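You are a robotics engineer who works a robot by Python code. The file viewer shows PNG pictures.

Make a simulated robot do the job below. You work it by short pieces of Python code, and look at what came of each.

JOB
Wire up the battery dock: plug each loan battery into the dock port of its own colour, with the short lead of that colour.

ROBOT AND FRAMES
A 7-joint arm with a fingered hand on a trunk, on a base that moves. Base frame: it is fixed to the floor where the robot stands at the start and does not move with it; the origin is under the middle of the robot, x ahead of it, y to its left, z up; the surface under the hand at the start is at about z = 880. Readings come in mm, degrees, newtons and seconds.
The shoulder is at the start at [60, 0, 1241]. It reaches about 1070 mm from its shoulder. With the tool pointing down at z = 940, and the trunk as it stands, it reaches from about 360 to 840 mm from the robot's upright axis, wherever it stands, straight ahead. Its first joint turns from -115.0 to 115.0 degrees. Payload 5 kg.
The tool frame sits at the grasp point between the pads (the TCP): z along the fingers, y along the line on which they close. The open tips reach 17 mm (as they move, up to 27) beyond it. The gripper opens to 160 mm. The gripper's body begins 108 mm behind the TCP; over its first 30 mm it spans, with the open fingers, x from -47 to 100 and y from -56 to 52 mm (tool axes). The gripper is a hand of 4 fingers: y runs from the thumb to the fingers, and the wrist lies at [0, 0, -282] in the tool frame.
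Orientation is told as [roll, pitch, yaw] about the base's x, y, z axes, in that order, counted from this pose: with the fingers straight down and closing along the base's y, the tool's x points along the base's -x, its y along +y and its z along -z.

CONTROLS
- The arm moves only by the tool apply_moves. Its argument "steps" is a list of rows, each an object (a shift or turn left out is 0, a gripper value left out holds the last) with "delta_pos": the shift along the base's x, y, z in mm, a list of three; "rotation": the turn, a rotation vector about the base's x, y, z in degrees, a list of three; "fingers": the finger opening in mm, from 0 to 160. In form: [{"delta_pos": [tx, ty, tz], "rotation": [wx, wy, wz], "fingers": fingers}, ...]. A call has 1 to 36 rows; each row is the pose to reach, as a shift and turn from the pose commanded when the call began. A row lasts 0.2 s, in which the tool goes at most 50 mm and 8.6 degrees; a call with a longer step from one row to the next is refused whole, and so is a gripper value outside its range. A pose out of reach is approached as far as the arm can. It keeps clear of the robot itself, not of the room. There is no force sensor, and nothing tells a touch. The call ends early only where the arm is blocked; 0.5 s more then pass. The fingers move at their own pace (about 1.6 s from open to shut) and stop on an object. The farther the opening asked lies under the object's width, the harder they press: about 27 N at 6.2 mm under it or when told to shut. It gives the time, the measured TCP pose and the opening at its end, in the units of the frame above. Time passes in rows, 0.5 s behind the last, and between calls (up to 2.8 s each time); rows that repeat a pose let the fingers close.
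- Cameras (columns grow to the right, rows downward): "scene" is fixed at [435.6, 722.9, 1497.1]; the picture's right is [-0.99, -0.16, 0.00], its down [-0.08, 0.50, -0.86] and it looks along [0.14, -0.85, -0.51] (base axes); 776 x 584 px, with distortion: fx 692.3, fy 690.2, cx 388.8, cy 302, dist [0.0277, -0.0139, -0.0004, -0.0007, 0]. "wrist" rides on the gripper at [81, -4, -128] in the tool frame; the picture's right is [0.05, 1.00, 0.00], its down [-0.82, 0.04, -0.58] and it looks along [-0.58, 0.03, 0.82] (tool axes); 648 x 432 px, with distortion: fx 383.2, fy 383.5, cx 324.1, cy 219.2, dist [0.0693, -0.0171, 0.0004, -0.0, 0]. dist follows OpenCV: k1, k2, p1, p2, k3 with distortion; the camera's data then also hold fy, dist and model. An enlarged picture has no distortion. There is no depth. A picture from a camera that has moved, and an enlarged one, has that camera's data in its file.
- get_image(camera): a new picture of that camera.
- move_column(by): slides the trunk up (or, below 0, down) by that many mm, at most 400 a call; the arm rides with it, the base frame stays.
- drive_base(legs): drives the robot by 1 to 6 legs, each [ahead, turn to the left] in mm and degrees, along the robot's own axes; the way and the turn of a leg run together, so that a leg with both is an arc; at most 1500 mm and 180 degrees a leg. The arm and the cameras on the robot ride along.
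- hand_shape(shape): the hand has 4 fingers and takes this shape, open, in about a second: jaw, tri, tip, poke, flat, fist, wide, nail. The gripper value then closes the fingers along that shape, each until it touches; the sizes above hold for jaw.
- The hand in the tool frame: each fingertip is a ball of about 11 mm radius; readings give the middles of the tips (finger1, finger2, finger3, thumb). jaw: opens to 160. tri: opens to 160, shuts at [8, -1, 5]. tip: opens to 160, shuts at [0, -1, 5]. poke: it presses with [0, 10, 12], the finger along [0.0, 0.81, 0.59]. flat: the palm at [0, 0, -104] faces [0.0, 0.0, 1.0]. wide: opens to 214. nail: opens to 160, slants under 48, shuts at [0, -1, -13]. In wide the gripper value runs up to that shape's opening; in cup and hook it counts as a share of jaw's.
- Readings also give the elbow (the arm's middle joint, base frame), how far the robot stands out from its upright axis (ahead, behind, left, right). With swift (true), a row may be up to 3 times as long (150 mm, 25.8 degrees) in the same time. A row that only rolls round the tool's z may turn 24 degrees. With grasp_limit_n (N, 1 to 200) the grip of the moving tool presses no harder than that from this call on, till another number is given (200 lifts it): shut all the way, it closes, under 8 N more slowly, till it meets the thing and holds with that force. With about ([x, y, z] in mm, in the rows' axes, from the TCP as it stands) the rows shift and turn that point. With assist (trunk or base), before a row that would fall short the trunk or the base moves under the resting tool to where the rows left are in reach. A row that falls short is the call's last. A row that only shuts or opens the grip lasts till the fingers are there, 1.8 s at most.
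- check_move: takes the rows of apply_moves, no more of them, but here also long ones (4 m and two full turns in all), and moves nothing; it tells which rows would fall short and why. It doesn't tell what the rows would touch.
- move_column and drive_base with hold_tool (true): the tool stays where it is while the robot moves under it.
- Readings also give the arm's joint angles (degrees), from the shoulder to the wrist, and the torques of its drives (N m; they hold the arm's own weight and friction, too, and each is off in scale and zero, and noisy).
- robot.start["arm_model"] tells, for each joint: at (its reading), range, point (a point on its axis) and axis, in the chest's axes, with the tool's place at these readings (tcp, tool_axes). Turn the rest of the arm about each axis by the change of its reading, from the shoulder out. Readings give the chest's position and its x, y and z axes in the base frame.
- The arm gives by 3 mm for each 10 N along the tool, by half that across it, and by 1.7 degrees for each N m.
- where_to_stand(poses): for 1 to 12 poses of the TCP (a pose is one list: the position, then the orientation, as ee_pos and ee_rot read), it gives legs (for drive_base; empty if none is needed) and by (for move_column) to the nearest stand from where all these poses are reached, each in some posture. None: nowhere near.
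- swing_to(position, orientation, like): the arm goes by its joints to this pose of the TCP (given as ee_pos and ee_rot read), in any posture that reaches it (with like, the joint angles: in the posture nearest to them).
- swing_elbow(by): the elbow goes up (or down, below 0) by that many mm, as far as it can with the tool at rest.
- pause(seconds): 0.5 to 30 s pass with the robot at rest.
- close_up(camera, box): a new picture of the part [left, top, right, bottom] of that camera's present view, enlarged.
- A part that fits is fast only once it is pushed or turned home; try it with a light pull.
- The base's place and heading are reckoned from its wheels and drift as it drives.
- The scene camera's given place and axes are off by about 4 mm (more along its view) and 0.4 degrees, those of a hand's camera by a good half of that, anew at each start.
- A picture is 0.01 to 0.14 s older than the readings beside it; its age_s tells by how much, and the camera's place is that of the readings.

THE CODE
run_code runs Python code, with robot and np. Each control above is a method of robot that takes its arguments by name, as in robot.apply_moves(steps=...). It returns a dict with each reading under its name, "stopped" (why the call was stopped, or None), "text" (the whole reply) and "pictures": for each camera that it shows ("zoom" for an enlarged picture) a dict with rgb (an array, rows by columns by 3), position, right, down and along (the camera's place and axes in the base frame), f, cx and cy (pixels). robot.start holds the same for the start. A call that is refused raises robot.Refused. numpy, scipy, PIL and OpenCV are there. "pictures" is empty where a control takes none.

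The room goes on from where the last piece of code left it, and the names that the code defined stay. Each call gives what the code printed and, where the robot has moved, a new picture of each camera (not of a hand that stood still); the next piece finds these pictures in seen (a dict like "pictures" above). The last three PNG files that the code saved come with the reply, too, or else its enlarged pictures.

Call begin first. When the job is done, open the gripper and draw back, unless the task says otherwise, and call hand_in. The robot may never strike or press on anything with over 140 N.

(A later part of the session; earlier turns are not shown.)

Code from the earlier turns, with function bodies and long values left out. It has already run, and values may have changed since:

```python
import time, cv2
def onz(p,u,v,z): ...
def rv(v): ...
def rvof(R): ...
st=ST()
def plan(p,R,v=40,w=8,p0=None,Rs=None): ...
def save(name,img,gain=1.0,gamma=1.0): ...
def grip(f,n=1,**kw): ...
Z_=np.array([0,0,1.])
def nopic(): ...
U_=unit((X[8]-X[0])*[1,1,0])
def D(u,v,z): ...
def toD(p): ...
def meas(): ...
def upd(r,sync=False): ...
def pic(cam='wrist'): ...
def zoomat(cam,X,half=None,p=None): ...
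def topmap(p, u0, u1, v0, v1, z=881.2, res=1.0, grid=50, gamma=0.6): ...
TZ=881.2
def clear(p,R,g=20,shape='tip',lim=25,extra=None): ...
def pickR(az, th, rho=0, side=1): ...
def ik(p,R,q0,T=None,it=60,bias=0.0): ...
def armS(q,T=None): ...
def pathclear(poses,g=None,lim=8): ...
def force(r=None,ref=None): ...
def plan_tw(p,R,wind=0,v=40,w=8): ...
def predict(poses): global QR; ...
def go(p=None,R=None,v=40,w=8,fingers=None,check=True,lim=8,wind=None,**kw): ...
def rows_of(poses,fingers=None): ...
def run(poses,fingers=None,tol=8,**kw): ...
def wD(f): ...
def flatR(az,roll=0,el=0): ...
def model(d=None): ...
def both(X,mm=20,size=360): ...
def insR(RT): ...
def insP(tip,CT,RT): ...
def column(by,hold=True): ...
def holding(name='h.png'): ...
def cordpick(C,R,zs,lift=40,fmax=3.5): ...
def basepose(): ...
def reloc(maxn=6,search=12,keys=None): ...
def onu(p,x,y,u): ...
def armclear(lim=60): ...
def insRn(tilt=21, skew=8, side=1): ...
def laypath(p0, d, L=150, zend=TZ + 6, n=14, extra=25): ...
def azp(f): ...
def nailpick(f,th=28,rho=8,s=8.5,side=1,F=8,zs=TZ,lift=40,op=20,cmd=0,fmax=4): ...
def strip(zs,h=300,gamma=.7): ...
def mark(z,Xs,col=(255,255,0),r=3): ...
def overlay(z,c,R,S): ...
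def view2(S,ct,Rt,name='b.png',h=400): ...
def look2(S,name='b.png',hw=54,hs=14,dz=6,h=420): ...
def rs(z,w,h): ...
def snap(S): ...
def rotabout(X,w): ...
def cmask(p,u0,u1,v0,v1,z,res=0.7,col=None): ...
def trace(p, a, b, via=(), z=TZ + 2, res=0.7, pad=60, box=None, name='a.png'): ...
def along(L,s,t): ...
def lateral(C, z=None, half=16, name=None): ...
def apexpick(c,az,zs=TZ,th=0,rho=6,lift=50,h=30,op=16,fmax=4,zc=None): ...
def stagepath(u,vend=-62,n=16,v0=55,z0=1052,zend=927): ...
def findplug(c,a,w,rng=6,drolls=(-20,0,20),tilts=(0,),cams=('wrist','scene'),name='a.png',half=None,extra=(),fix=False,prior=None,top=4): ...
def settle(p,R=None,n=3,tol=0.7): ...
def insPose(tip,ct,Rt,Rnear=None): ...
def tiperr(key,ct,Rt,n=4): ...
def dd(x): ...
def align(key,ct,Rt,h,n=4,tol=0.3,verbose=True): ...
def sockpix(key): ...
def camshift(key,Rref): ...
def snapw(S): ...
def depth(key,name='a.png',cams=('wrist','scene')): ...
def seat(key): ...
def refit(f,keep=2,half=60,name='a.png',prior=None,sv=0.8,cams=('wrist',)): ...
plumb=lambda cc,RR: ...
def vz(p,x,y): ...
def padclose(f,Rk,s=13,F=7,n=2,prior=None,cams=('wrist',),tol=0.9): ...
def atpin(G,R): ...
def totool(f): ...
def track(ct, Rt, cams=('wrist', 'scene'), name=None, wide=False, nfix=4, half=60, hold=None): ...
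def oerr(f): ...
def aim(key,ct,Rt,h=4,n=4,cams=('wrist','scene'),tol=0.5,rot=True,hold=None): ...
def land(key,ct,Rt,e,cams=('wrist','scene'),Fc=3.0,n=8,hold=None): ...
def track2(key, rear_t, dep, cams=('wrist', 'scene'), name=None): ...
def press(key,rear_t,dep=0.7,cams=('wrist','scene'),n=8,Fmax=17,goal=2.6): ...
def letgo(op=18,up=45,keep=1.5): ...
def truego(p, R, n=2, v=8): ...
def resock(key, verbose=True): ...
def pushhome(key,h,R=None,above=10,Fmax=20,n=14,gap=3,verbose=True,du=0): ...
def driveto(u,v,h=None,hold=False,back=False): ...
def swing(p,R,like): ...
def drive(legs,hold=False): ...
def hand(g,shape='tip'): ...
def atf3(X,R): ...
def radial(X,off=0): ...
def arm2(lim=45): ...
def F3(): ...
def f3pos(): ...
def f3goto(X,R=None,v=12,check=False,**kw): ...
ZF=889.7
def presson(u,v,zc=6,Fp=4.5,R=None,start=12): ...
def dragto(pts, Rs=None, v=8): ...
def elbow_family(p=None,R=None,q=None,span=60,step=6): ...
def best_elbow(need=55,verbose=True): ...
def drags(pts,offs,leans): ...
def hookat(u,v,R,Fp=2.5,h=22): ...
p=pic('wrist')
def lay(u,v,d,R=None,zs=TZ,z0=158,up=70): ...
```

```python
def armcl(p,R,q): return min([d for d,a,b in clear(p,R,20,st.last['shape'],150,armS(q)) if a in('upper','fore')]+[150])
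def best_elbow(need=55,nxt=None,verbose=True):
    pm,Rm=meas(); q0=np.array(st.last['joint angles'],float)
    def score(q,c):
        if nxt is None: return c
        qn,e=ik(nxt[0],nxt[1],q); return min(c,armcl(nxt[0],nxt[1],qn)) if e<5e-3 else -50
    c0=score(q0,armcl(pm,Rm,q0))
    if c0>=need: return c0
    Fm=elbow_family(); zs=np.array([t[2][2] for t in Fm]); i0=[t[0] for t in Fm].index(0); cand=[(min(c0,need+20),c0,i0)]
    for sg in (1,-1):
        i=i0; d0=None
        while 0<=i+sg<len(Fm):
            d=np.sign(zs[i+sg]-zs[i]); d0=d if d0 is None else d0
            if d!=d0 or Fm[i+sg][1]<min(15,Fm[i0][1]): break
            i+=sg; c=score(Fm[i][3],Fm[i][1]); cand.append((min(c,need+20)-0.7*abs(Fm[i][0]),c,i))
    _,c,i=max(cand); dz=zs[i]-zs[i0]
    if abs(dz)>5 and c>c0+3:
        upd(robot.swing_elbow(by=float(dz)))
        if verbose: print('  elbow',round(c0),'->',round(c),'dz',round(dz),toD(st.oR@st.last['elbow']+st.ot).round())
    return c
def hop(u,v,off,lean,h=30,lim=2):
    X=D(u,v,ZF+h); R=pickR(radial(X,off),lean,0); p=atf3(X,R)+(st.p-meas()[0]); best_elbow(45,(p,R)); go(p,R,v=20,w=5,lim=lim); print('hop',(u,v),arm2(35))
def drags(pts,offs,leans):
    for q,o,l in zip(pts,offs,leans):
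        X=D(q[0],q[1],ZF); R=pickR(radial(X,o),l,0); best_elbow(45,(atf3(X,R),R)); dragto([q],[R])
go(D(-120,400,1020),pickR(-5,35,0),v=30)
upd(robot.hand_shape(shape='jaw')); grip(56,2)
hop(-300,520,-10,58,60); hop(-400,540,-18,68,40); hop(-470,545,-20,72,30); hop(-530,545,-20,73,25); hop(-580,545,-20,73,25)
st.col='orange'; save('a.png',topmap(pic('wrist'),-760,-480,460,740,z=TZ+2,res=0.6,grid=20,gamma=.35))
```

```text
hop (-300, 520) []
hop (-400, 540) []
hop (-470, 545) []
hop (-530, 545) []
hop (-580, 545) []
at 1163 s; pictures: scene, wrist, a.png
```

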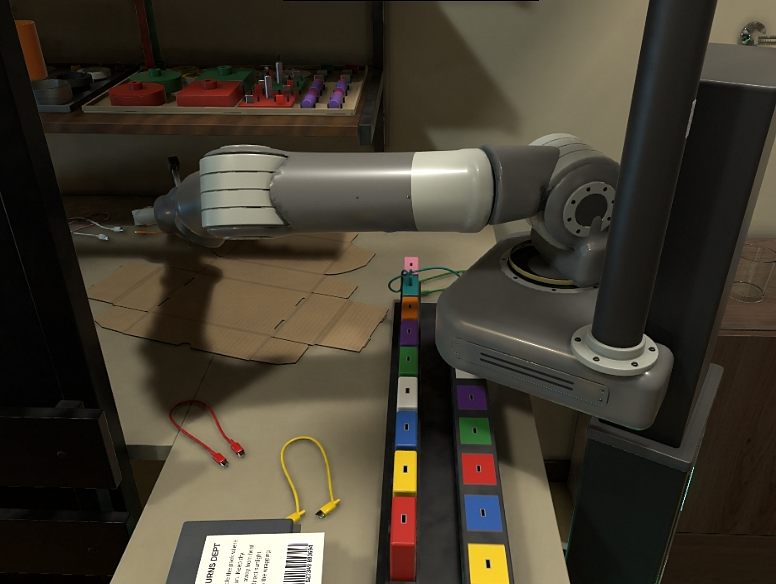

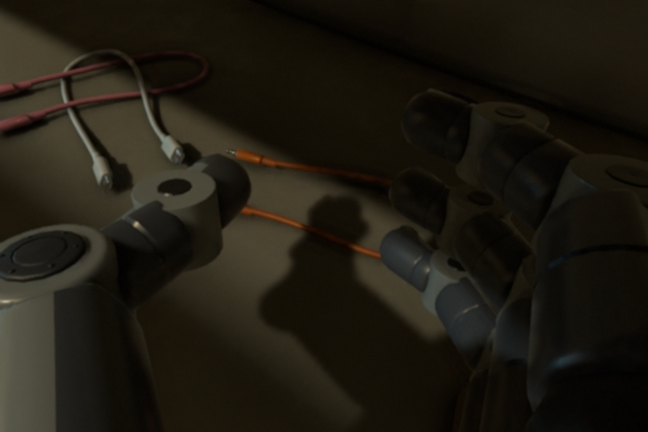

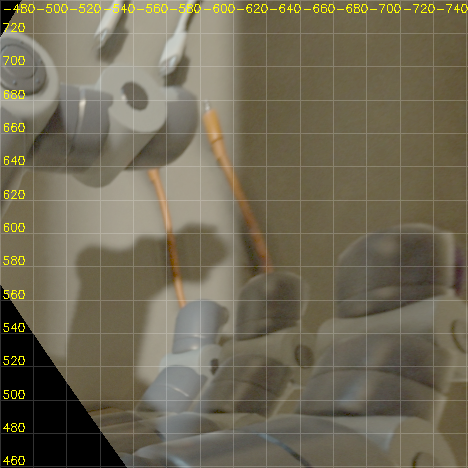

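```python
def hookat(u,v,off,lean,Fp=2.5,h=20):
    hop(u,v,off,lean,h); R=st.R
    settle(atf3(D(u,v,ZF+5),R),n=2); ref=st.ref=st.last
    for i in range(10):
        run([(st.p-1.3*Z_,st.R)],tol=12); F=force(ref=ref)
        if (F[2]>Fp and f3pos()[2]<ZF+2.5) or F[2]>7: break
    print('down at',toD(f3pos()),F.round(1),arm2(35))
def peek(name='a.png',half=170): save(name,cv2.resize(zoomat('wrist',f3pos()-Z_*10,half)['rgb'],(486,324)),gamma=.35)
hookat(-618,553,-20,67)
drags([(-590,535),(-545,545),(-505,590)],[-20,-20,-18],[67,67,67]); peek('a.png')
drags([(-482,655),(-435,710)],[-15,-12],[66,65]); peek('b.png')
```

```text
elbow 12 -> 17 dz -50 [   1.  269. 1174.]
Traceback (most recent call last):
  File "code198", line 9, in <module>
    hookat(-618,553,-20,67)
    ~~~~~~^^^^^^^^^^^^^^^^^
  File "code198", line 2, in hookat
    hop(u,v,off,lean,h); R=st.R
    ~~~^^^^^^^^^^^^^^^^
  File "code197", line 22, in hop
    X=D(u,v,ZF+h); R=pickR(radial(X,off),lean,0); p=atf3(X,R)+(st.p-meas()[0]); best_elbow(45,(p,R)); go(p,R,v=20,w=5,lim=lim); print('hop',(u,v),arm2(35))
                                                                                                      ~~^^^^^^^^^^^^^^^^^^^^^^
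  File "code47", line 25, in go
    if wc: raise RuntimeError(f'path not clear: {wc}')
           ^^^^^^^^^^^^^^^^^^^^^^^^^^^^^^^^^^^^^^^^^^^
RuntimeError: path not clear: {('fore', 'shelf'): 15.5}
at 1165 s; pictures: scene, wrist
```

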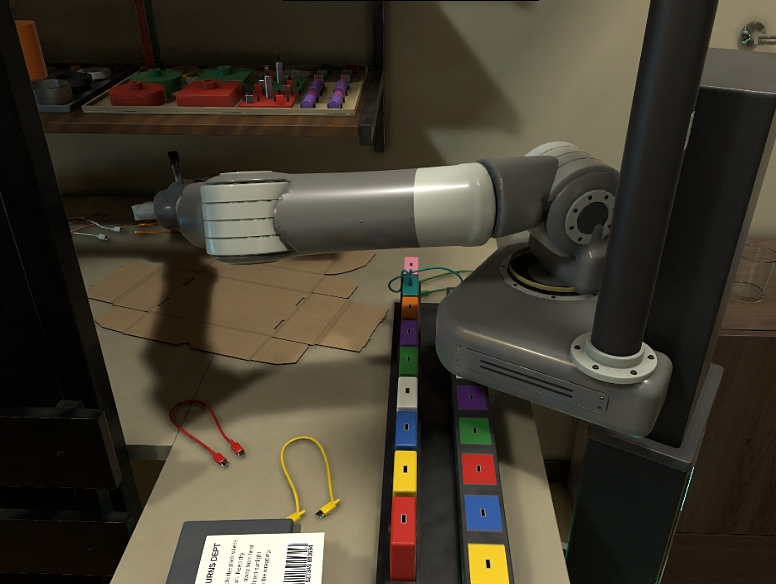

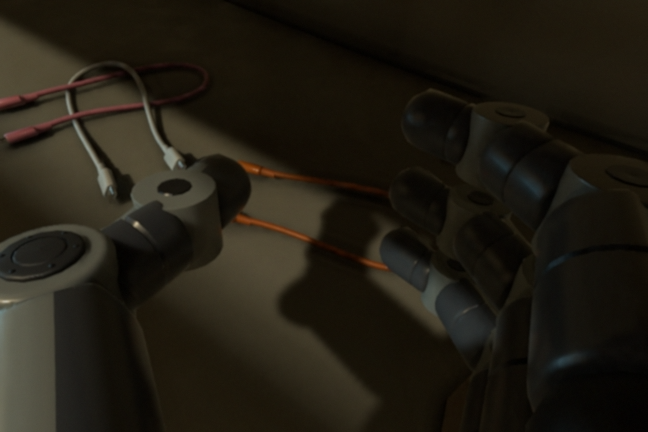

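```python
st.rho=10
def hop(u,v,off,lean,h=30,lim=2):
    X=D(u,v,ZF+h); R=pickR(radial(X,off),lean,st.rho); p=atf3(X,R)+(st.p-meas()[0]); best_elbow(40,(p,R)); go(p,R,v=20,w=5,lim=lim); print('hop',(u,v),arm2(30))
def drags(pts,offs,leans):
    for q,o,l in zip(pts,offs,leans):
        X=D(q[0],q[1],ZF); R=pickR(radial(X,o),l,st.rho); best_elbow(40,(atf3(X,R),R)); dragto([q],[R])
def dragto(pts,Rs=None,v=8):
    off=st.p+st.R@F3()-f3pos(); X=st.p+st.R@F3(); Rc=st.R; P=[]
    for k,q in enumerate(pts):
        Y=D(q[0],q[1],0)+off; Y[2]=X[2]; Rn=Rc if Rs is None else Rs[k]; w=rvof(Rn@Rc.T); n=int(max(np.linalg.norm(Y-X)/v,np.linalg.norm(w)/3,1))+1
        for t in np.linspace(0,1,n+1)[1:]: Rq=rv(w*t)@Rc; P.append((X+(Y-X)*t-Rq@F3(),Rq))
        X,Rc=Y,Rn
    wc={k:d for k,d in pathclear(P,None,2).items() if not(k[0] in('outer','finger','thumb') and k[1].startswith('table'))}
    if wc: raise RuntimeError(f'drag not clear {wc}')
    t=robot.check_move(steps=rows_of(P[:36]))['text']
    if 'every row is in reach' not in t: raise RuntimeError(t[:400])
    run(P,tol=12); print('dragged to',toD(f3pos()).round(1),arm2(28))
print(pickR(-50,72,10)[2])
hookat(-618,553,-22,73,h=17)
drags([(-590,535),(-545,545),(-505,590)],[-22,-20,-18],[73,71,70]); peek('a.png')
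drags([(-482,655),(-435,710)],[-15,-12],[68,66]); peek('b.png')
```

```text
[ 0.94  0.17 -0.3 ]
!! stopped stopped in row 3: the arm was blocked; the commanded pose is now the measured one err 51.23835112781665 10.391786613875217
clock: 1170.4
ee_pos: [1095.2, -506.7, 953.1]
ee_rot: [0.6, 73.1, 130.3]
finger_gap: 55.7
shape: jaw
fingertips: [[29.7, 37.9, 5.5], [-0.4, 38.4, 5.5], [-30.6, 37.9, 6.1], [0.4, -40.6, 3.6]]
joint angles: [-47.8, 87.2, -69.4, 90.1, 14.8, -15.0, 165.2]
joint torques: [-0.2, -25.58, -18.17, -2.52, 0.35, 0.33, -0.16]
elbow: [725.0, 16.4, 1171.4]
joints allow a turn about the tool's z of: [90.0, -110.0]
trunk travel left (down, up): [-773.0, 217.0]
robot x, y, heading: [302.2, -98.2, -22.4]
stands out: [931.0, 302.0, 346.0, 345.0]
chest position: [300.9, -97.7, 1164.8]
chest axes: [[0.9248, -0.3805, 0.001], [0.3805, 0.9248, 0.0008], [-0.0012, -0.0004, 1.0]]
stopped in row 3: the arm was blocked; the commanded pose is now the measured one
Traceback (most recent call last):
  File "code198", line 2, in hookat
    hop(u,v,off,lean,h); R=st.R
    ~~~^^^^^^^^^^^^^^^^
  File "code199", line 3, in hop
    X=D(u,v,ZF+h); R=pickR(radial(X,off),lean,st.rho); p=atf3(X,R)+(st.p-meas()[0]); best_elbow(40,(p,R)); go(p,R,v=20,w=5,lim=lim); print('hop',(u,v),arm2(30))
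                                                                                                           ~~^^^^^^^^^^^^^^^^^^^^^^
  File "code47", line 29, in go
    return run(P,fingers,**kw)
  File "code49", line 27, in run
    upd(r,True); raise RuntimeError('move fell short')
                 ^^^^^^^^^^^^^^^^^^^^^^^^^^^^^^^^^^^^^
RuntimeError: move fell short
at 1170 s; pictures: scene, wrist
```

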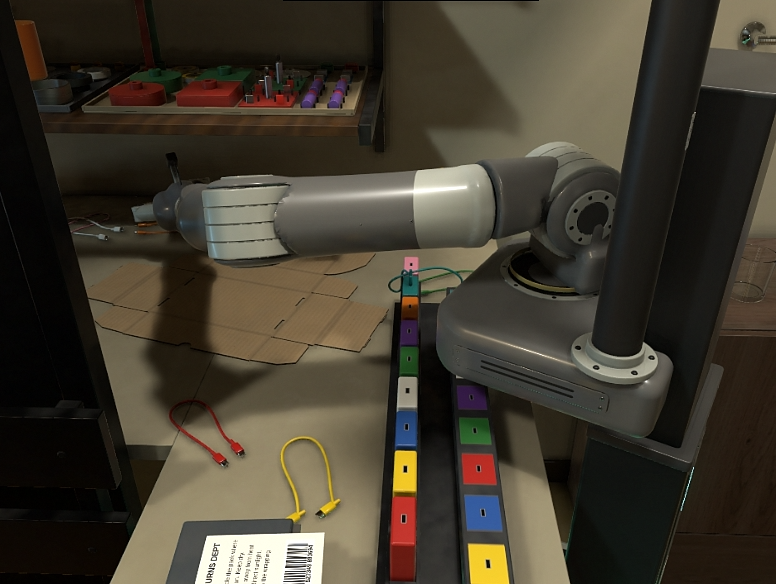

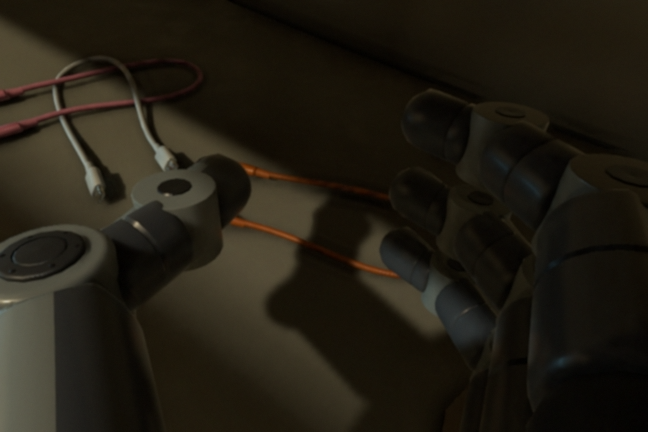

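```python
st.rho=0; st.p,st.R=meas()
X=D(-618,553,ZF+17); Rq=pickR(radial(X,-22),73,10); P,tw=plan_tw(atf3(X,Rq),Rq,0,20,5); Q,e=predict(P); print(Q.round(),e)
for (p,R),q in zip(P,Q): print(clear(p,R,56,'jaw',40,armS(q)))
hop(-520,545,-20,73,25); hop(-420,540,-18,70,35); hop(-300,520,-10,62,60)
save('a.png',zoomat('scene',D(-358,350,1141),200)['rgb'],gamma=.5)
```

```text
[[-46.  90. -71.  86.  14. -10. 163.]
 [-45.  92. -72.  82.  12.  -6. 162.]
 [-43.  94. -74.  78.  11.  -1. 160.]] 1.3916273618591848e-05
[(26.1, 'outer', 'table2')]
[(20.8, 'outer', 'table2'), (38.8, 'thumb', 'table2')]
[(15.5, 'outer', 'table2'), (28.9, 'thumb', 'table2'), (33.3, 'body', 'table2')]
!! stopped stopped in row 1: the arm was blocked; the commanded pose is now the measured one err 64.2847940036017 3.7786351218731093
clock: 1171.9
ee_pos: [1091.9, -504.9, 966.4]
ee_rot: [-3.4, 73.1, 126.7]
finger_gap: 55.7
shape: jaw
fingertips: [[29.7, 37.9, 5.5], [-0.4, 38.4, 5.5], [-30.6, 37.9, 6.1], [0.4, -40.6, 3.6]]
joint angles: [-48.1, 84.4, -68.7, 91.8, 14.7, -16.4, 164.5]
joint torques: [0.07, -25.44, -17.07, -1.34, 0.61, -0.57, -0.02]
elbow: [721.0, 12.4, 1189.3]
joints allow a turn about the tool's z of: [90.0, -120.0]
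trunk travel left (down, up): [-773.0, 217.0]
robot x, y, heading: [302.2, -98.2, -22.4]
stands out: [927.0, 302.0, 348.0, 345.0]
chest position: [300.7, -97.8, 1164.8]
chest axes: [[0.9248, -0.3805, 0.0011], [0.3805, 0.9248, 0.0009], [-0.0014, -0.0004, 1.0]]
stopped in row 1: the arm was blocked; the commanded pose is now the measured one
Traceback (most recent call last):
  File "code200", line 4, in <module>
    hop(-520,545,-20,73,25); hop(-420,540,-18,70,35); hop(-300,520,-10,62,60)
    ~~~^^^^^^^^^^^^^^^^^^^^
  File "code199", line 3, in hop
    X=D(u,v,ZF+h); R=pickR(radial(X,off),lean,st.rho); p=atf3(X,R)+(st.p-meas()[0]); best_elbow(40,(p,R)); go(p,R,v=20,w=5,lim=lim); print('hop',(u,v),arm2(30))
                                                                                                           ~~^^^^^^^^^^^^^^^^^^^^^^
  File "code47", line 29, in go
    return run(P,fingers,**kw)
  File "code49", line 27, in run
    upd(r,True); raise RuntimeError('move fell short')
                 ^^^^^^^^^^^^^^^^^^^^^^^^^^^^^^^^^^^^^
RuntimeError: move fell short
at 1172 s; pictures: scene, wrist
```

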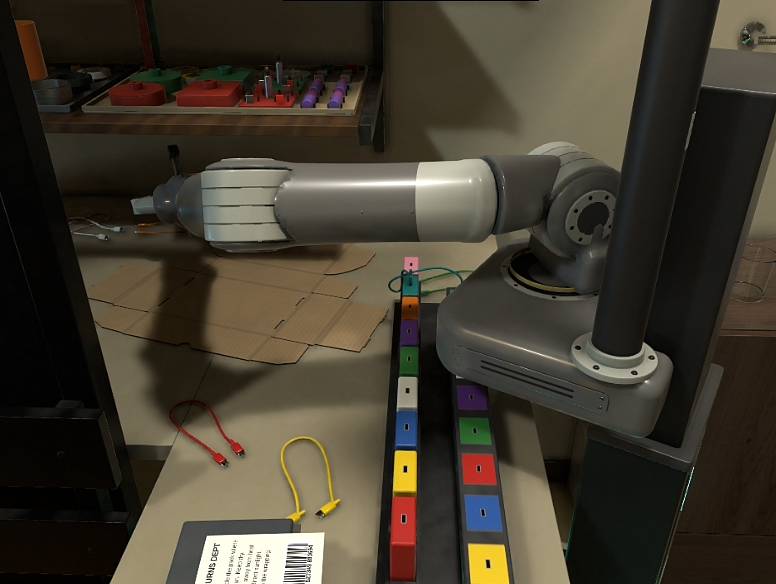

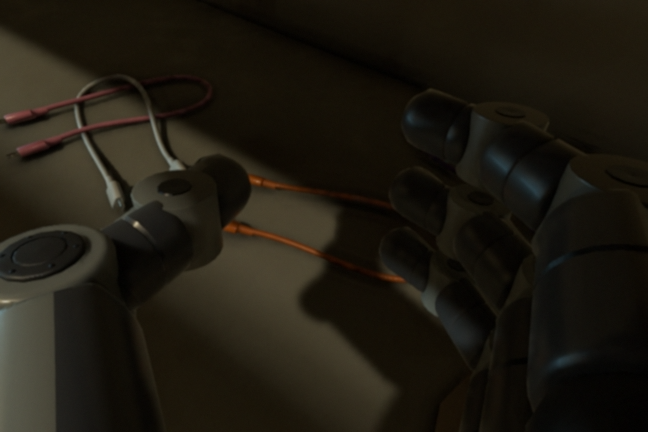

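```python
st.p,st.R=meas(); ps=pic('scene')
print('carriage corner at z=983:',toD(onz(ps,440,350,983)),toD(onz(ps,470,372,983)))
S_=armS(st.last['joint angles']); print([toD(s[:3]).round().tolist() for s in S_['fore'][[0,2,5,8,-1]]]); print(clear(st.p,st.R,56,'jaw',70,S_))
save('a.png',zoomat('scene',D(0,40,990),110)['rgb'],gamma=.6); save('b.png',zoomat('scene',D(-400,400,1080),150)['rgb'],gamma=.5)
```

```text
carriage corner at z=983: [-18.78  43.1  983.  ] [ 28.2    6.97 983.  ]
[[-1.0, 267.0, 1189.0], [-100.0, 344.0, 1147.0], [-167.0, 367.0, 1119.0], [-268.0, 402.0, 1077.0], [-335.0, 426.0, 1049.0]]
[(34.8, 'cam', 'shelf'), (42.5, 'fore', 'shelf'), (43.6, 'body', 'shelf'), (44.0, 'outer', 'table2')]
at 1172 s; pictures: a.png, b.png
```

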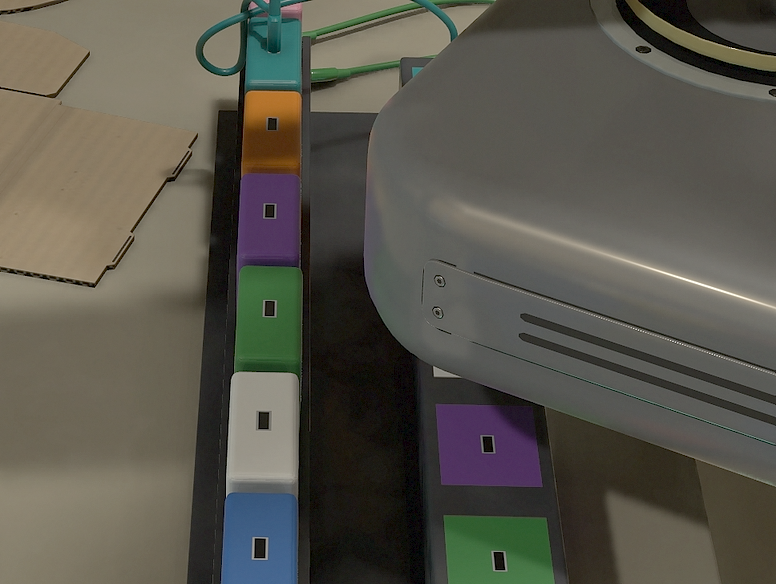

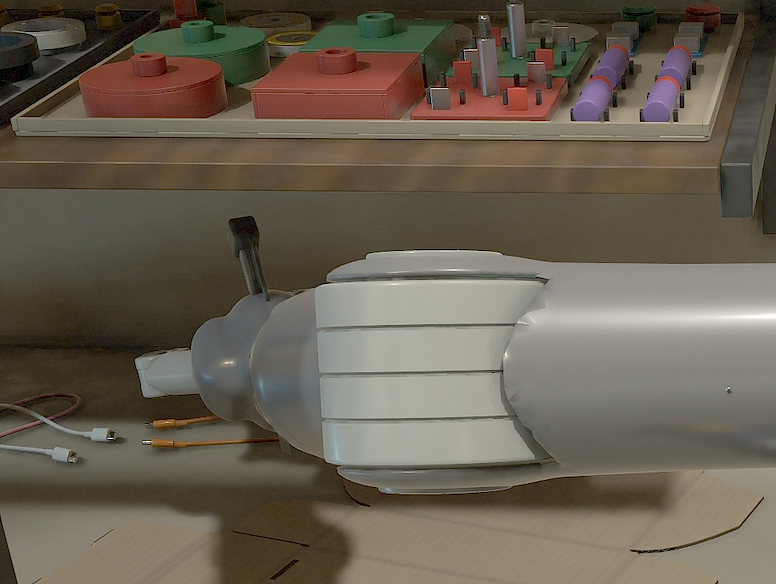

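```python
r=column(25); print(r['text']); print(arm2(50)); nopic()
```

```text
column [302.8, -96.7, 1187.6] None [ 0.5  0.2 -0.5]
clock: 1173.0
ee_pos: [1092.4, -504.7, 965.9]
ee_rot: [-3.1, 73.0, 126.9]
finger_gap: 55.7
shape: jaw
fingertips: [[29.7, 37.9, 5.5], [-0.4, 38.4, 5.5], [-30.6, 37.9, 6.1], [0.4, -40.6, 3.6]]
joint angles: [-48.1, 87.7, -68.8, 90.7, 17.1, -16.5, 165.3]
joint torques: [0.47, -25.87, -16.75, -0.48, 0.45, -0.43, -0.06]
elbow: [722.4, 13.3, 1187.6]
trunk travel left (down, up): [-798.0, 192.0]
robot x, y, heading: [302.3, -98.2, -22.4]
stands out: [928.0, 302.0, 348.0, 345.0]
chest position: [302.8, -96.7, 1187.6]
chest axes: [[0.9248, -0.3805, -0.0001], [0.3805, 0.9248, -0.0001], [0.0001, 0.0001, 1.0]]
[(35.1, 'cam', 'shelf'), (43.7, 'body', 'shelf'), (44.0, 'fore', 'shelf')]
at 1173 s; pictures: scene, wrist, n.png
```

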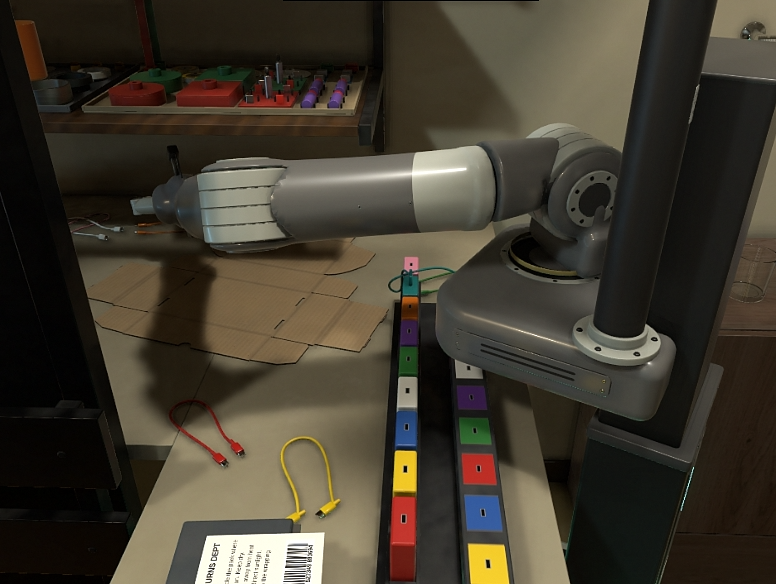

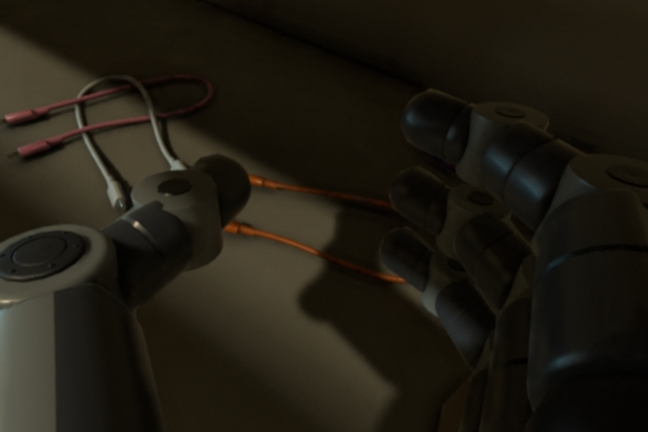

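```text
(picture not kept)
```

```python
column(12); st.p,st.R=meas(); st.rho=0
def tilt(): a=st.last['chest axes']; return (a[0][2],a[1][2],st.last['chest position'][2])
X=D(-585,548,ZF+30); R=pickR(radial(X,-22),74,0); go(atf3(X,R),R,v=6,w=2,lim=2); print(tilt(),st.last['joint angles'],arm2(40))
X=D(-600,550,ZF+20); R=pickR(radial(X,-22),74,4); go(atf3(X,R),R,v=6,w=2,lim=2); print(tilt(),st.last['joint angles'],arm2(40)); nopic()
```

```text
column [303.0, -97.8, 1198.3] None [ 0.4  0.3 -0.8]
(0.0, -0.0001, 1201.6) [-47.2, 93.4, -69.9, 85.7, 27.8, -12.0, 157.2] []
(-0.0001, -0.0001, 1203.2) [-45.3, 96.5, -71.3, 81.2, 35.9, -7.9, 146.0] [(39.8, 'body', 'table2')]
at 1176 s; pictures: scene, wrist, n.png
```

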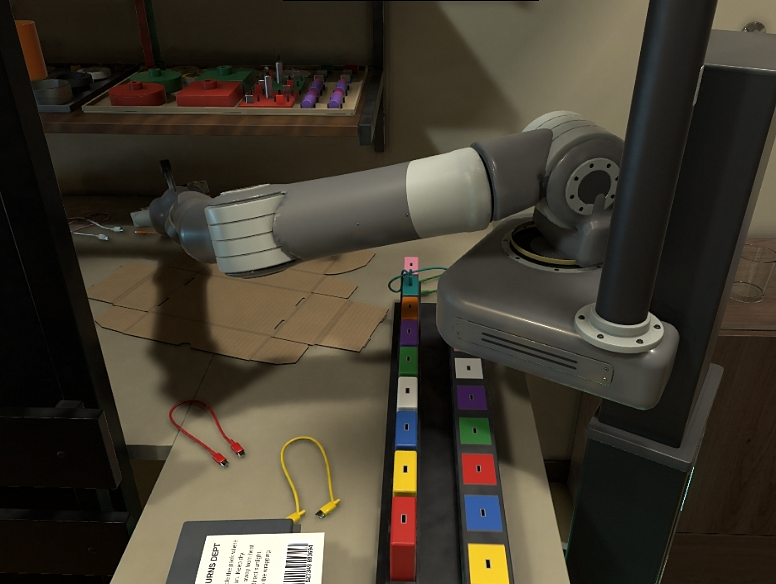

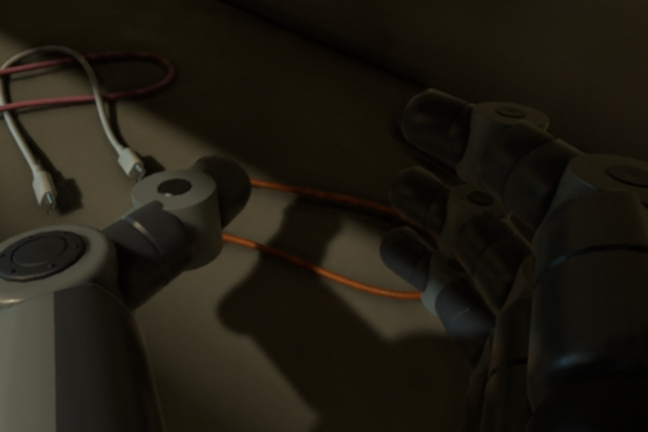

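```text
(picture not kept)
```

```python
_best=best_elbow
def best_elbow(need=55,nxt=None,verbose=True):
    z=st.last['chest position'][2]
    if z<st.zmin: column(st.zmin+10-z)
    return _best(need,nxt,verbose)
st.zmin=1200; st.rho=8
hookat(-616,552,-22,73,h=16); print(tilt())
drags([(-590,535),(-545,545),(-505,590)],[-22,-20,-18],[73,71,70]); peek('a.png'); print(tilt())
drags([(-482,655),(-435,710)],[-15,-12],[68,66]); peek('b.png'); print(tilt())
```

```text
hop (-616, 552) []
down at [-616.5   553.06  889.2 ] [ 4.6 -3.   3.1] [(17.7, 'body', 'table2')]
(0.0002, -0.0002, 1203.3)
dragged to [-589.4  534.1  889.2] [(16.6, 'body', 'table2')]
dragged to [-546.3  544.9  888.9] [(20.8, 'body', 'table2')]
dragged to [-503.8  588.8  890.2] [(24.6, 'body', 'table2')]
(0.0002, 0.0, 1197.9)
column [302.7, -96.3, 1211.5] None [-0.02  0.09  2.96]
dragged to [-482.4  657.9  891.3] []
dragged to [-434.8  707.1  891.5] []
(0.0004, 0.0, 1211.4)
at 1192 s; pictures: scene, wrist, a.png, b.png
```

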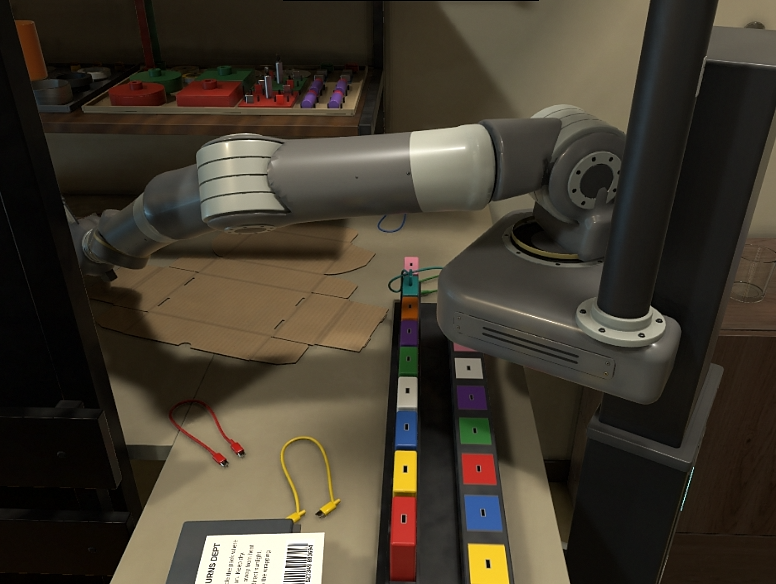

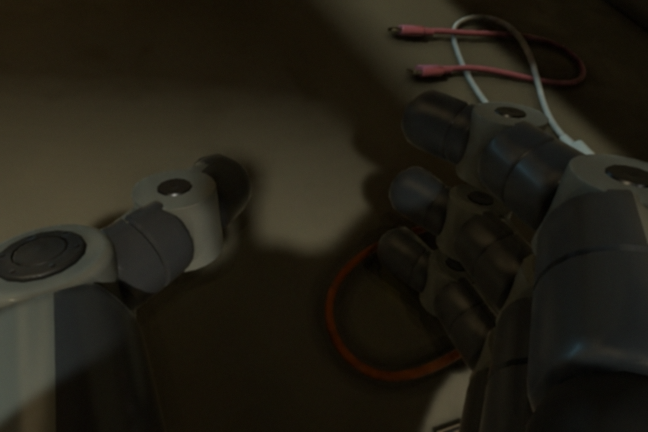

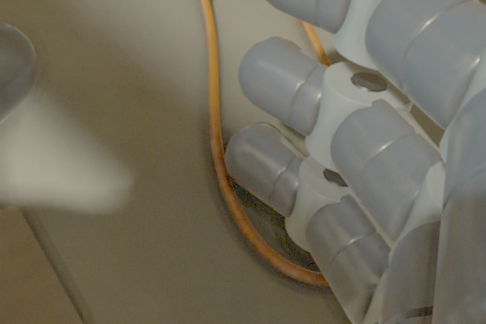

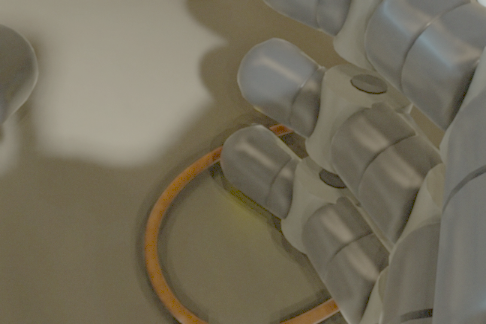

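```python
st.rho=3
drags([(-370,718),(-300,725),(-240,720),(-190,705)],[-8,-3,0,0],[63,60,57,55])
run(plan(st.p+Z_*50,st.R,v=10),tol=12)
go(D(-215,670,TZ+110),pickR(3,35,3),v=20,fingers=130,lim=10); best_elbow(60)
p=pic('wrist'); save('a.png',topmap(p,-400,-100,600,880,z=TZ+2,res=0.6,grid=50,gamma=.4))
```

```text
dragged to [-371.9  718.6  891.2] []
dragged to [-297.3  726.2  892.3] []
dragged to [-239.9  720.3  892.2] []
dragged to [-191.8  703.1  891.7] []
at 1204 s; pictures: scene, wrist, a.png
```

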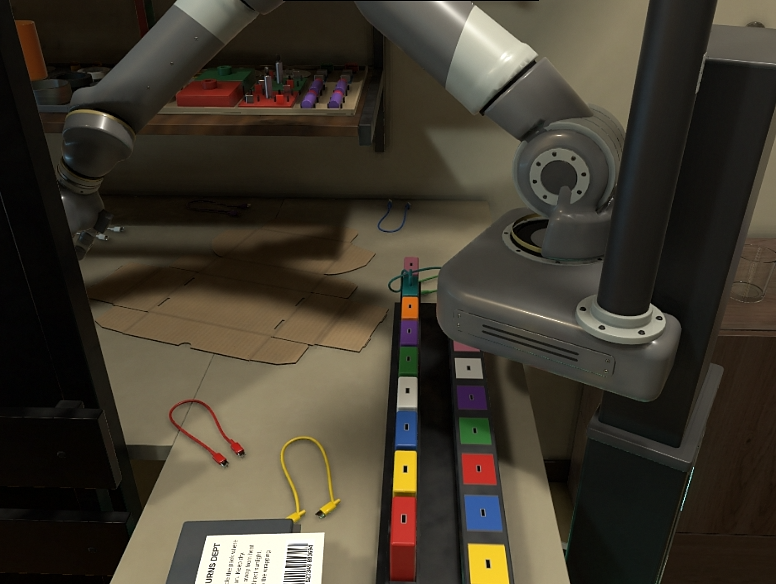

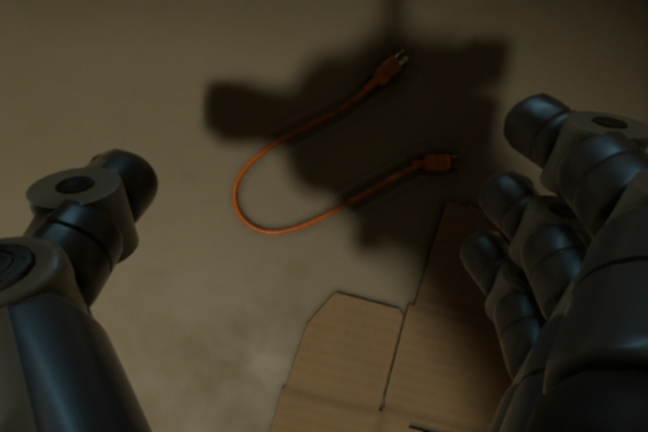

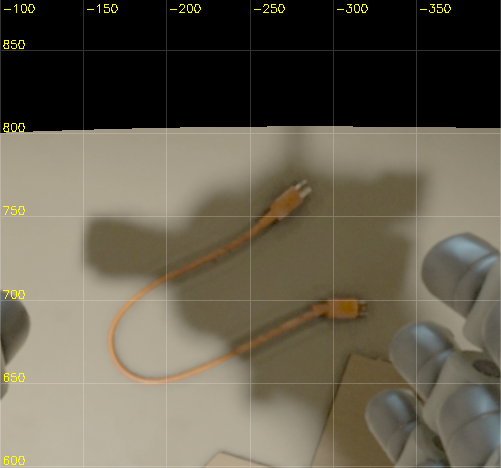

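```python
apexpick((-168,670),18,th=16,rho=7,lift=40)
go(D(-150,600,1100),pickR(8,12,3),v=20); best_elbow(70)
go(D(-115,400,1110),pickR(7,0,3),v=25)
lay(-110,345,-U_,pickR(7,0,5)); print(tilt())
nopic()
```

```text
lateral [[2.0, 1.0], [1.0, 1.0], [3.0, 0.9]]
touch True [-0.3   0.84  0.57]
0.0 [[30.3, 125.4, -15.3], [0.1, 7.0, -10.0], [-29.9, 126.1, -15.2], [0.0, -11.1, -14.0]]
cord above tips 1.0
(-0.0002, -0.0002, 1212.8)
at 1232 s; pictures: scene, wrist, l.png, h.png, n.png
```

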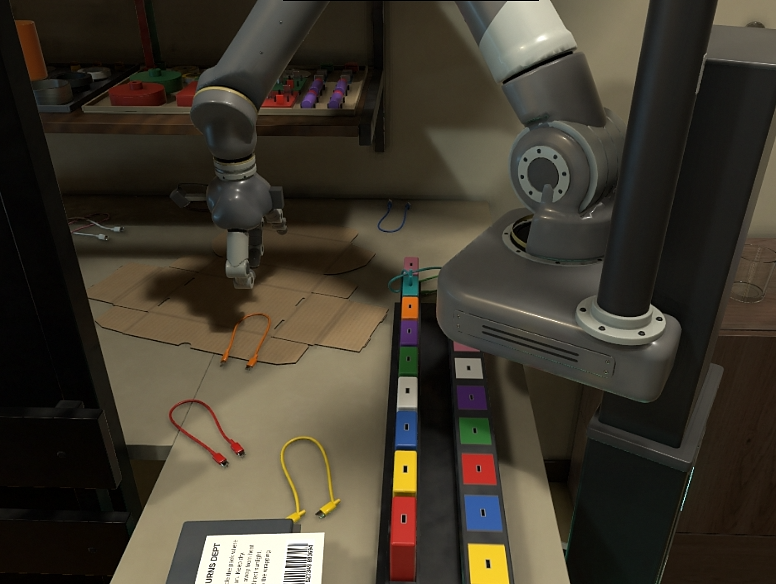

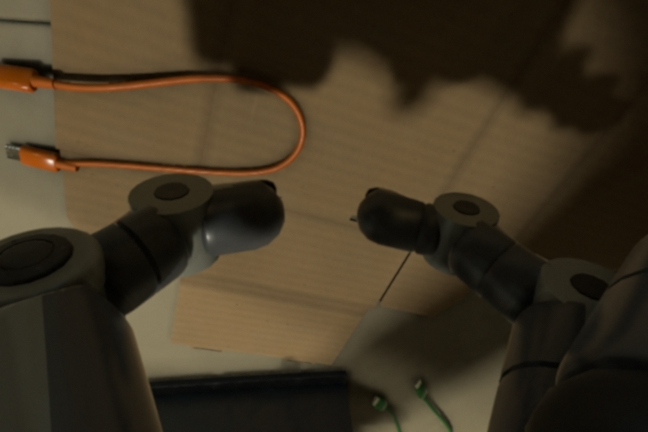

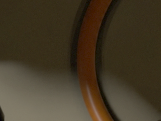

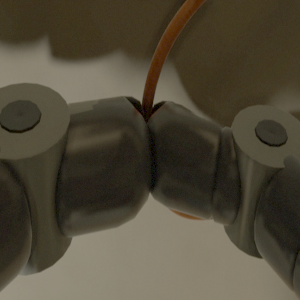

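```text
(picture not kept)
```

```python
go(D(-180,430,1010),pickR(-5,35,0),v=30)
upd(robot.hand_shape(shape='jaw')); grip(56,2); st.rho=4; st.col='purple'
hop(-300,540,-10,58,60); hop(-400,560,-16,68,40); hop(-480,560,-18,72,30); hop(-550,555,-18,73,25); hop(-610,545,-16,74,22); hop(-660,530,-14,74,22); print(tilt())
save('a.png',topmap(pic('wrist'),-800,-600,440,680,z=TZ+2,res=0.5,grid=20,gamma=.3))
```

```text
hop (-300, 540) []
hop (-400, 560) []
hop (-480, 560) []
hop (-550, 555) []
hop (-610, 545) []
  elbow 27 -> 47 dz -63 [ -27.  268. 1146.]
hop (-660, 530) []
(0.0, -0.0003, 1225.4)
at 1248 s; pictures: scene, wrist, a.png
```

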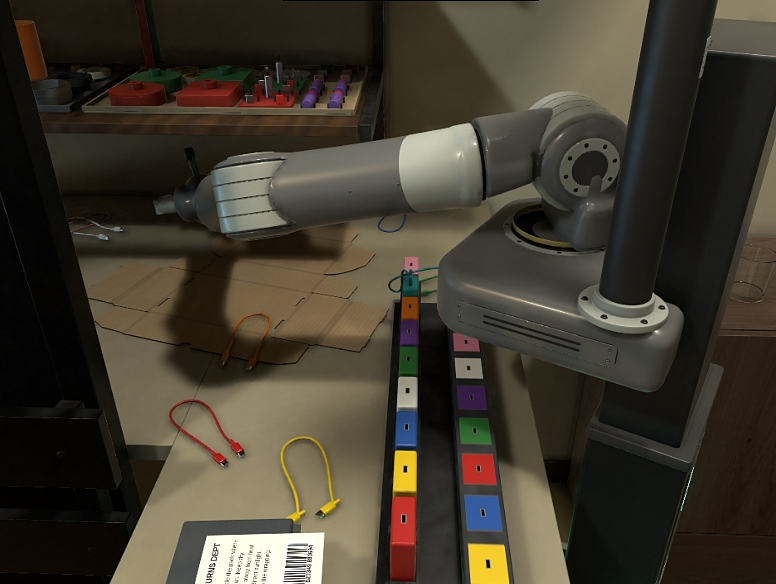

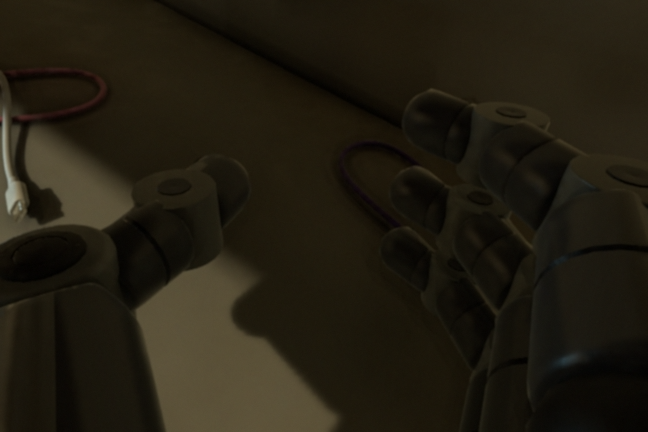

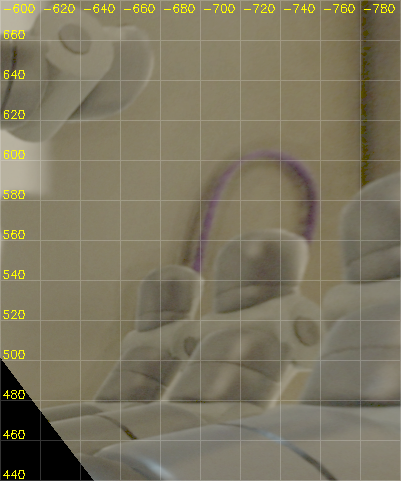

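```python
st.rho=6
hop(-695,555,-12,74,20); hookat(-727,581,-11,74,h=16); print(tilt())
drags([(-690,603),(-630,622)],[-13,-16],[74,73]); peek('a.png')
drags([(-560,645),(-500,678)],[-16,-15],[71,69]); peek('b.png'); print(tilt())
```

```text
elbow 29 -> 41 dz -35 [ -68.  272. 1151.]
hop (-695, 555) [(27.3, 'fore', 'shelf')]
  elbow 22 -> 31 dz -26 [-113.  271. 1136.]
hop (-727, 581) [(25.4, 'fore', 'shelf')]
down at [-728.91  582.93  890.15] [-1.6  2.7  6.8] [(18.6, 'body', 'table2'), (31.7, 'outer', 'wall')]
(0.0005, -0.0003, 1223.8)
  elbow 38 -> 54 dz -27 [-169.  257. 1114.]
dragged to [-691.5  601.   889.2] [(17.5, 'body', 'table2')]
dragged to [-629.7  622.8  890.3] [(20.3, 'body', 'table2')]
dragged to [-560.   645.8  891.6] [(26.4, 'body', 'table2')]
dragged to [-500.7  676.2  889.9] []
(0.0005, 0.0002, 1224.1)
at 1267 s; pictures: scene, wrist, a.png, b.png
```

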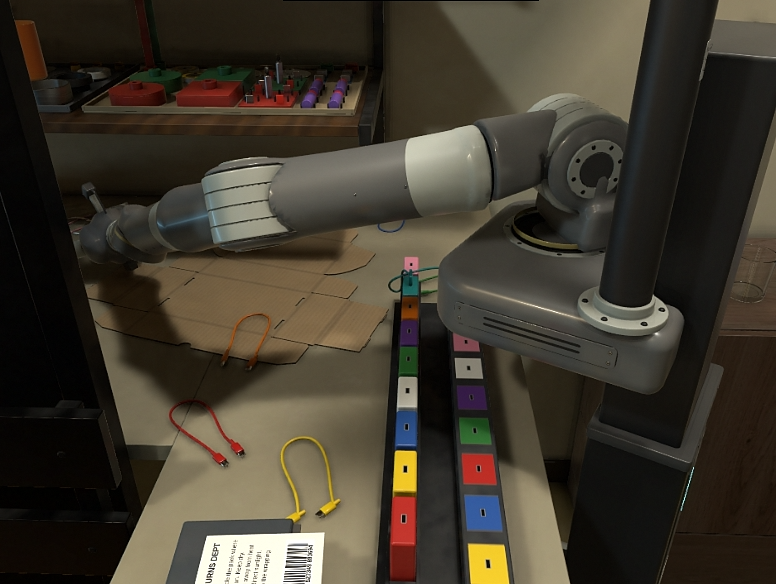

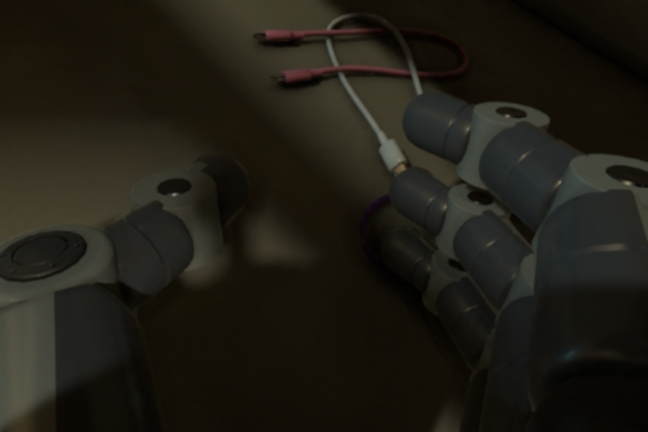

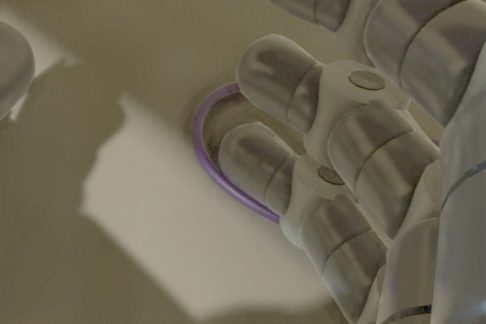

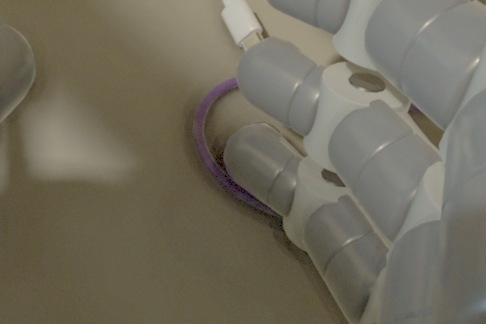

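```python
st.rho=3
drags([(-440,722),(-370,748),(-300,750),(-240,735),(-190,715)],[-12,-8,-3,0,0],[66,63,60,57,55])
run(plan(st.p+Z_*50,st.R,v=10),tol=12)
go(D(-215,670,TZ+110),pickR(3,35,3),v=20,fingers=130,lim=10); best_elbow(60)
p=pic('wrist'); save('a.png',topmap(p,-400,-100,600,800,z=TZ+2,res=0.6,grid=50,gamma=.4))
```

```text
dragged to [-440.5  721.4  891.2] []
dragged to [-368.9  749.3  890.5] []
dragged to [-299.9  751.6  891.7] []
dragged to [-239.9  733.8  891.9] []
dragged to [-191.4  718.1  891.4] []
at 1281 s; pictures: scene, wrist, a.png
```

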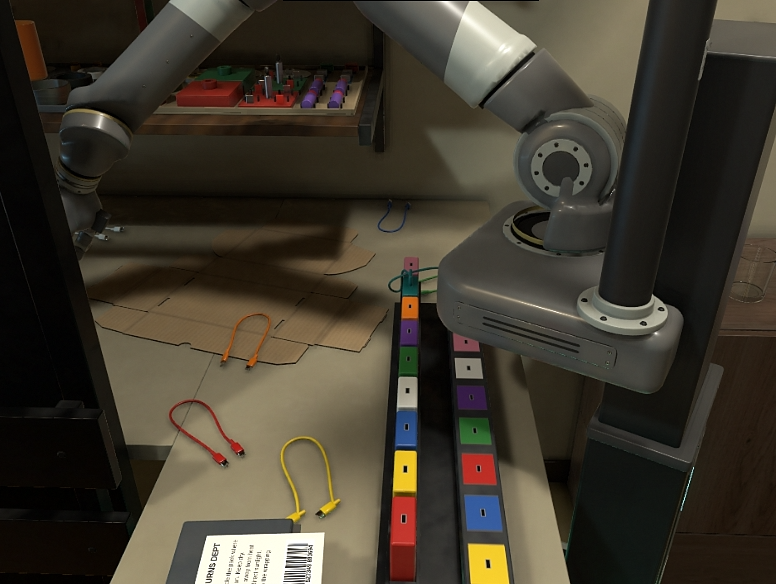

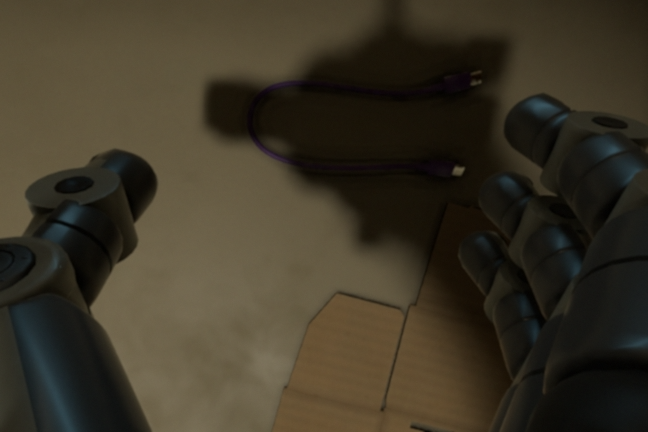

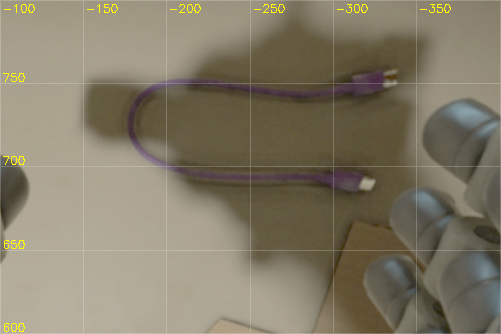

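```python
apexpick((-178,724),6,th=20,rho=7,lift=40)
go(D(-150,600,1100),pickR(8,12,3),v=20); best_elbow(70)
go(D(-115,400,1110),pickR(7,0,3),v=25)
lay(-100,255,-U_,pickR(7,-5,5)); print(tilt())
go(D(-200,330,1080),pickR(0,10,0),v=25,fingers=60); nopic()
```

```text
lateral [[-0.2, 0.3], [-1.2, 0.3], [0.4, 0.2]]
touch True [0.42 0.37 1.84]
0.1 [[29.7, 117.9, -9.3], [-0.6, 7.2, -10.4], [-29.7, 120.4, -10.9], [0.3, -12.0, -15.1]]
cord above tips 0.29
(0.0, 0.0, 1224.3)
at 1314 s; pictures: scene, wrist, l.png, h.png, n.png
```

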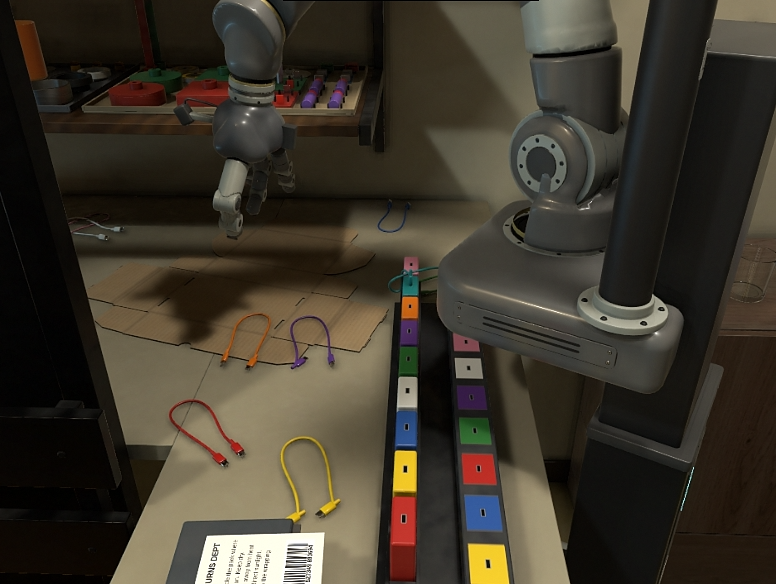

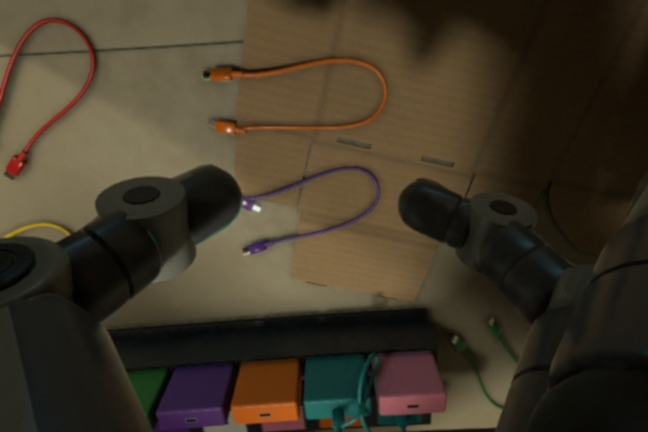

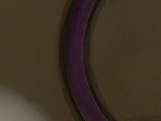

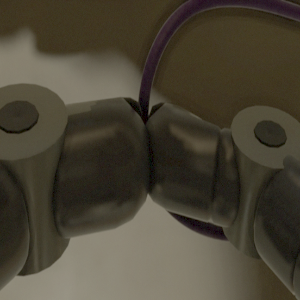

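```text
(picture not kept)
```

```python
go(D(-150,400,1100),pickR(0,20,0),v=25); column(70)
drive([[36,0]],hold=True); drive([[0,17]],hold=True); print(tilt())
go(D(-120,300,1150),pickR(3,10,0),v=25,fingers=100); reloc(search=14); print(basepose()); nopic()
```

```text
column [303.3, -97.5, 1292.3] None [ 2.51 -0.53  2.3 ]
drive None base (u,v),heading (array([ -78.08, -125.27]), np.float64(-29.206632739634003)) tool [-150.55  401.76 1103.  ] err [ 1.81 -0.33  3.  ]
drive None base (u,v),heading (array([ -81.83, -127.63]), np.float64(-11.306632739634008)) tool [-144.56  402.98 1102.6 ] err [2.28 5.77 2.6 ]
(-0.0001, -0.0001, 1292.7)
reloc ['Porange', 'Pgreen', 'Borange', 'Bgreen'] [-0.29 -0.86  0.95  0.02 -0.02 -0.02] res 2.0 ok True
(array([ -82.47, -128.01]), np.float64(-11.330702460800644))
at 1323 s; pictures: scene, wrist, n.png
```

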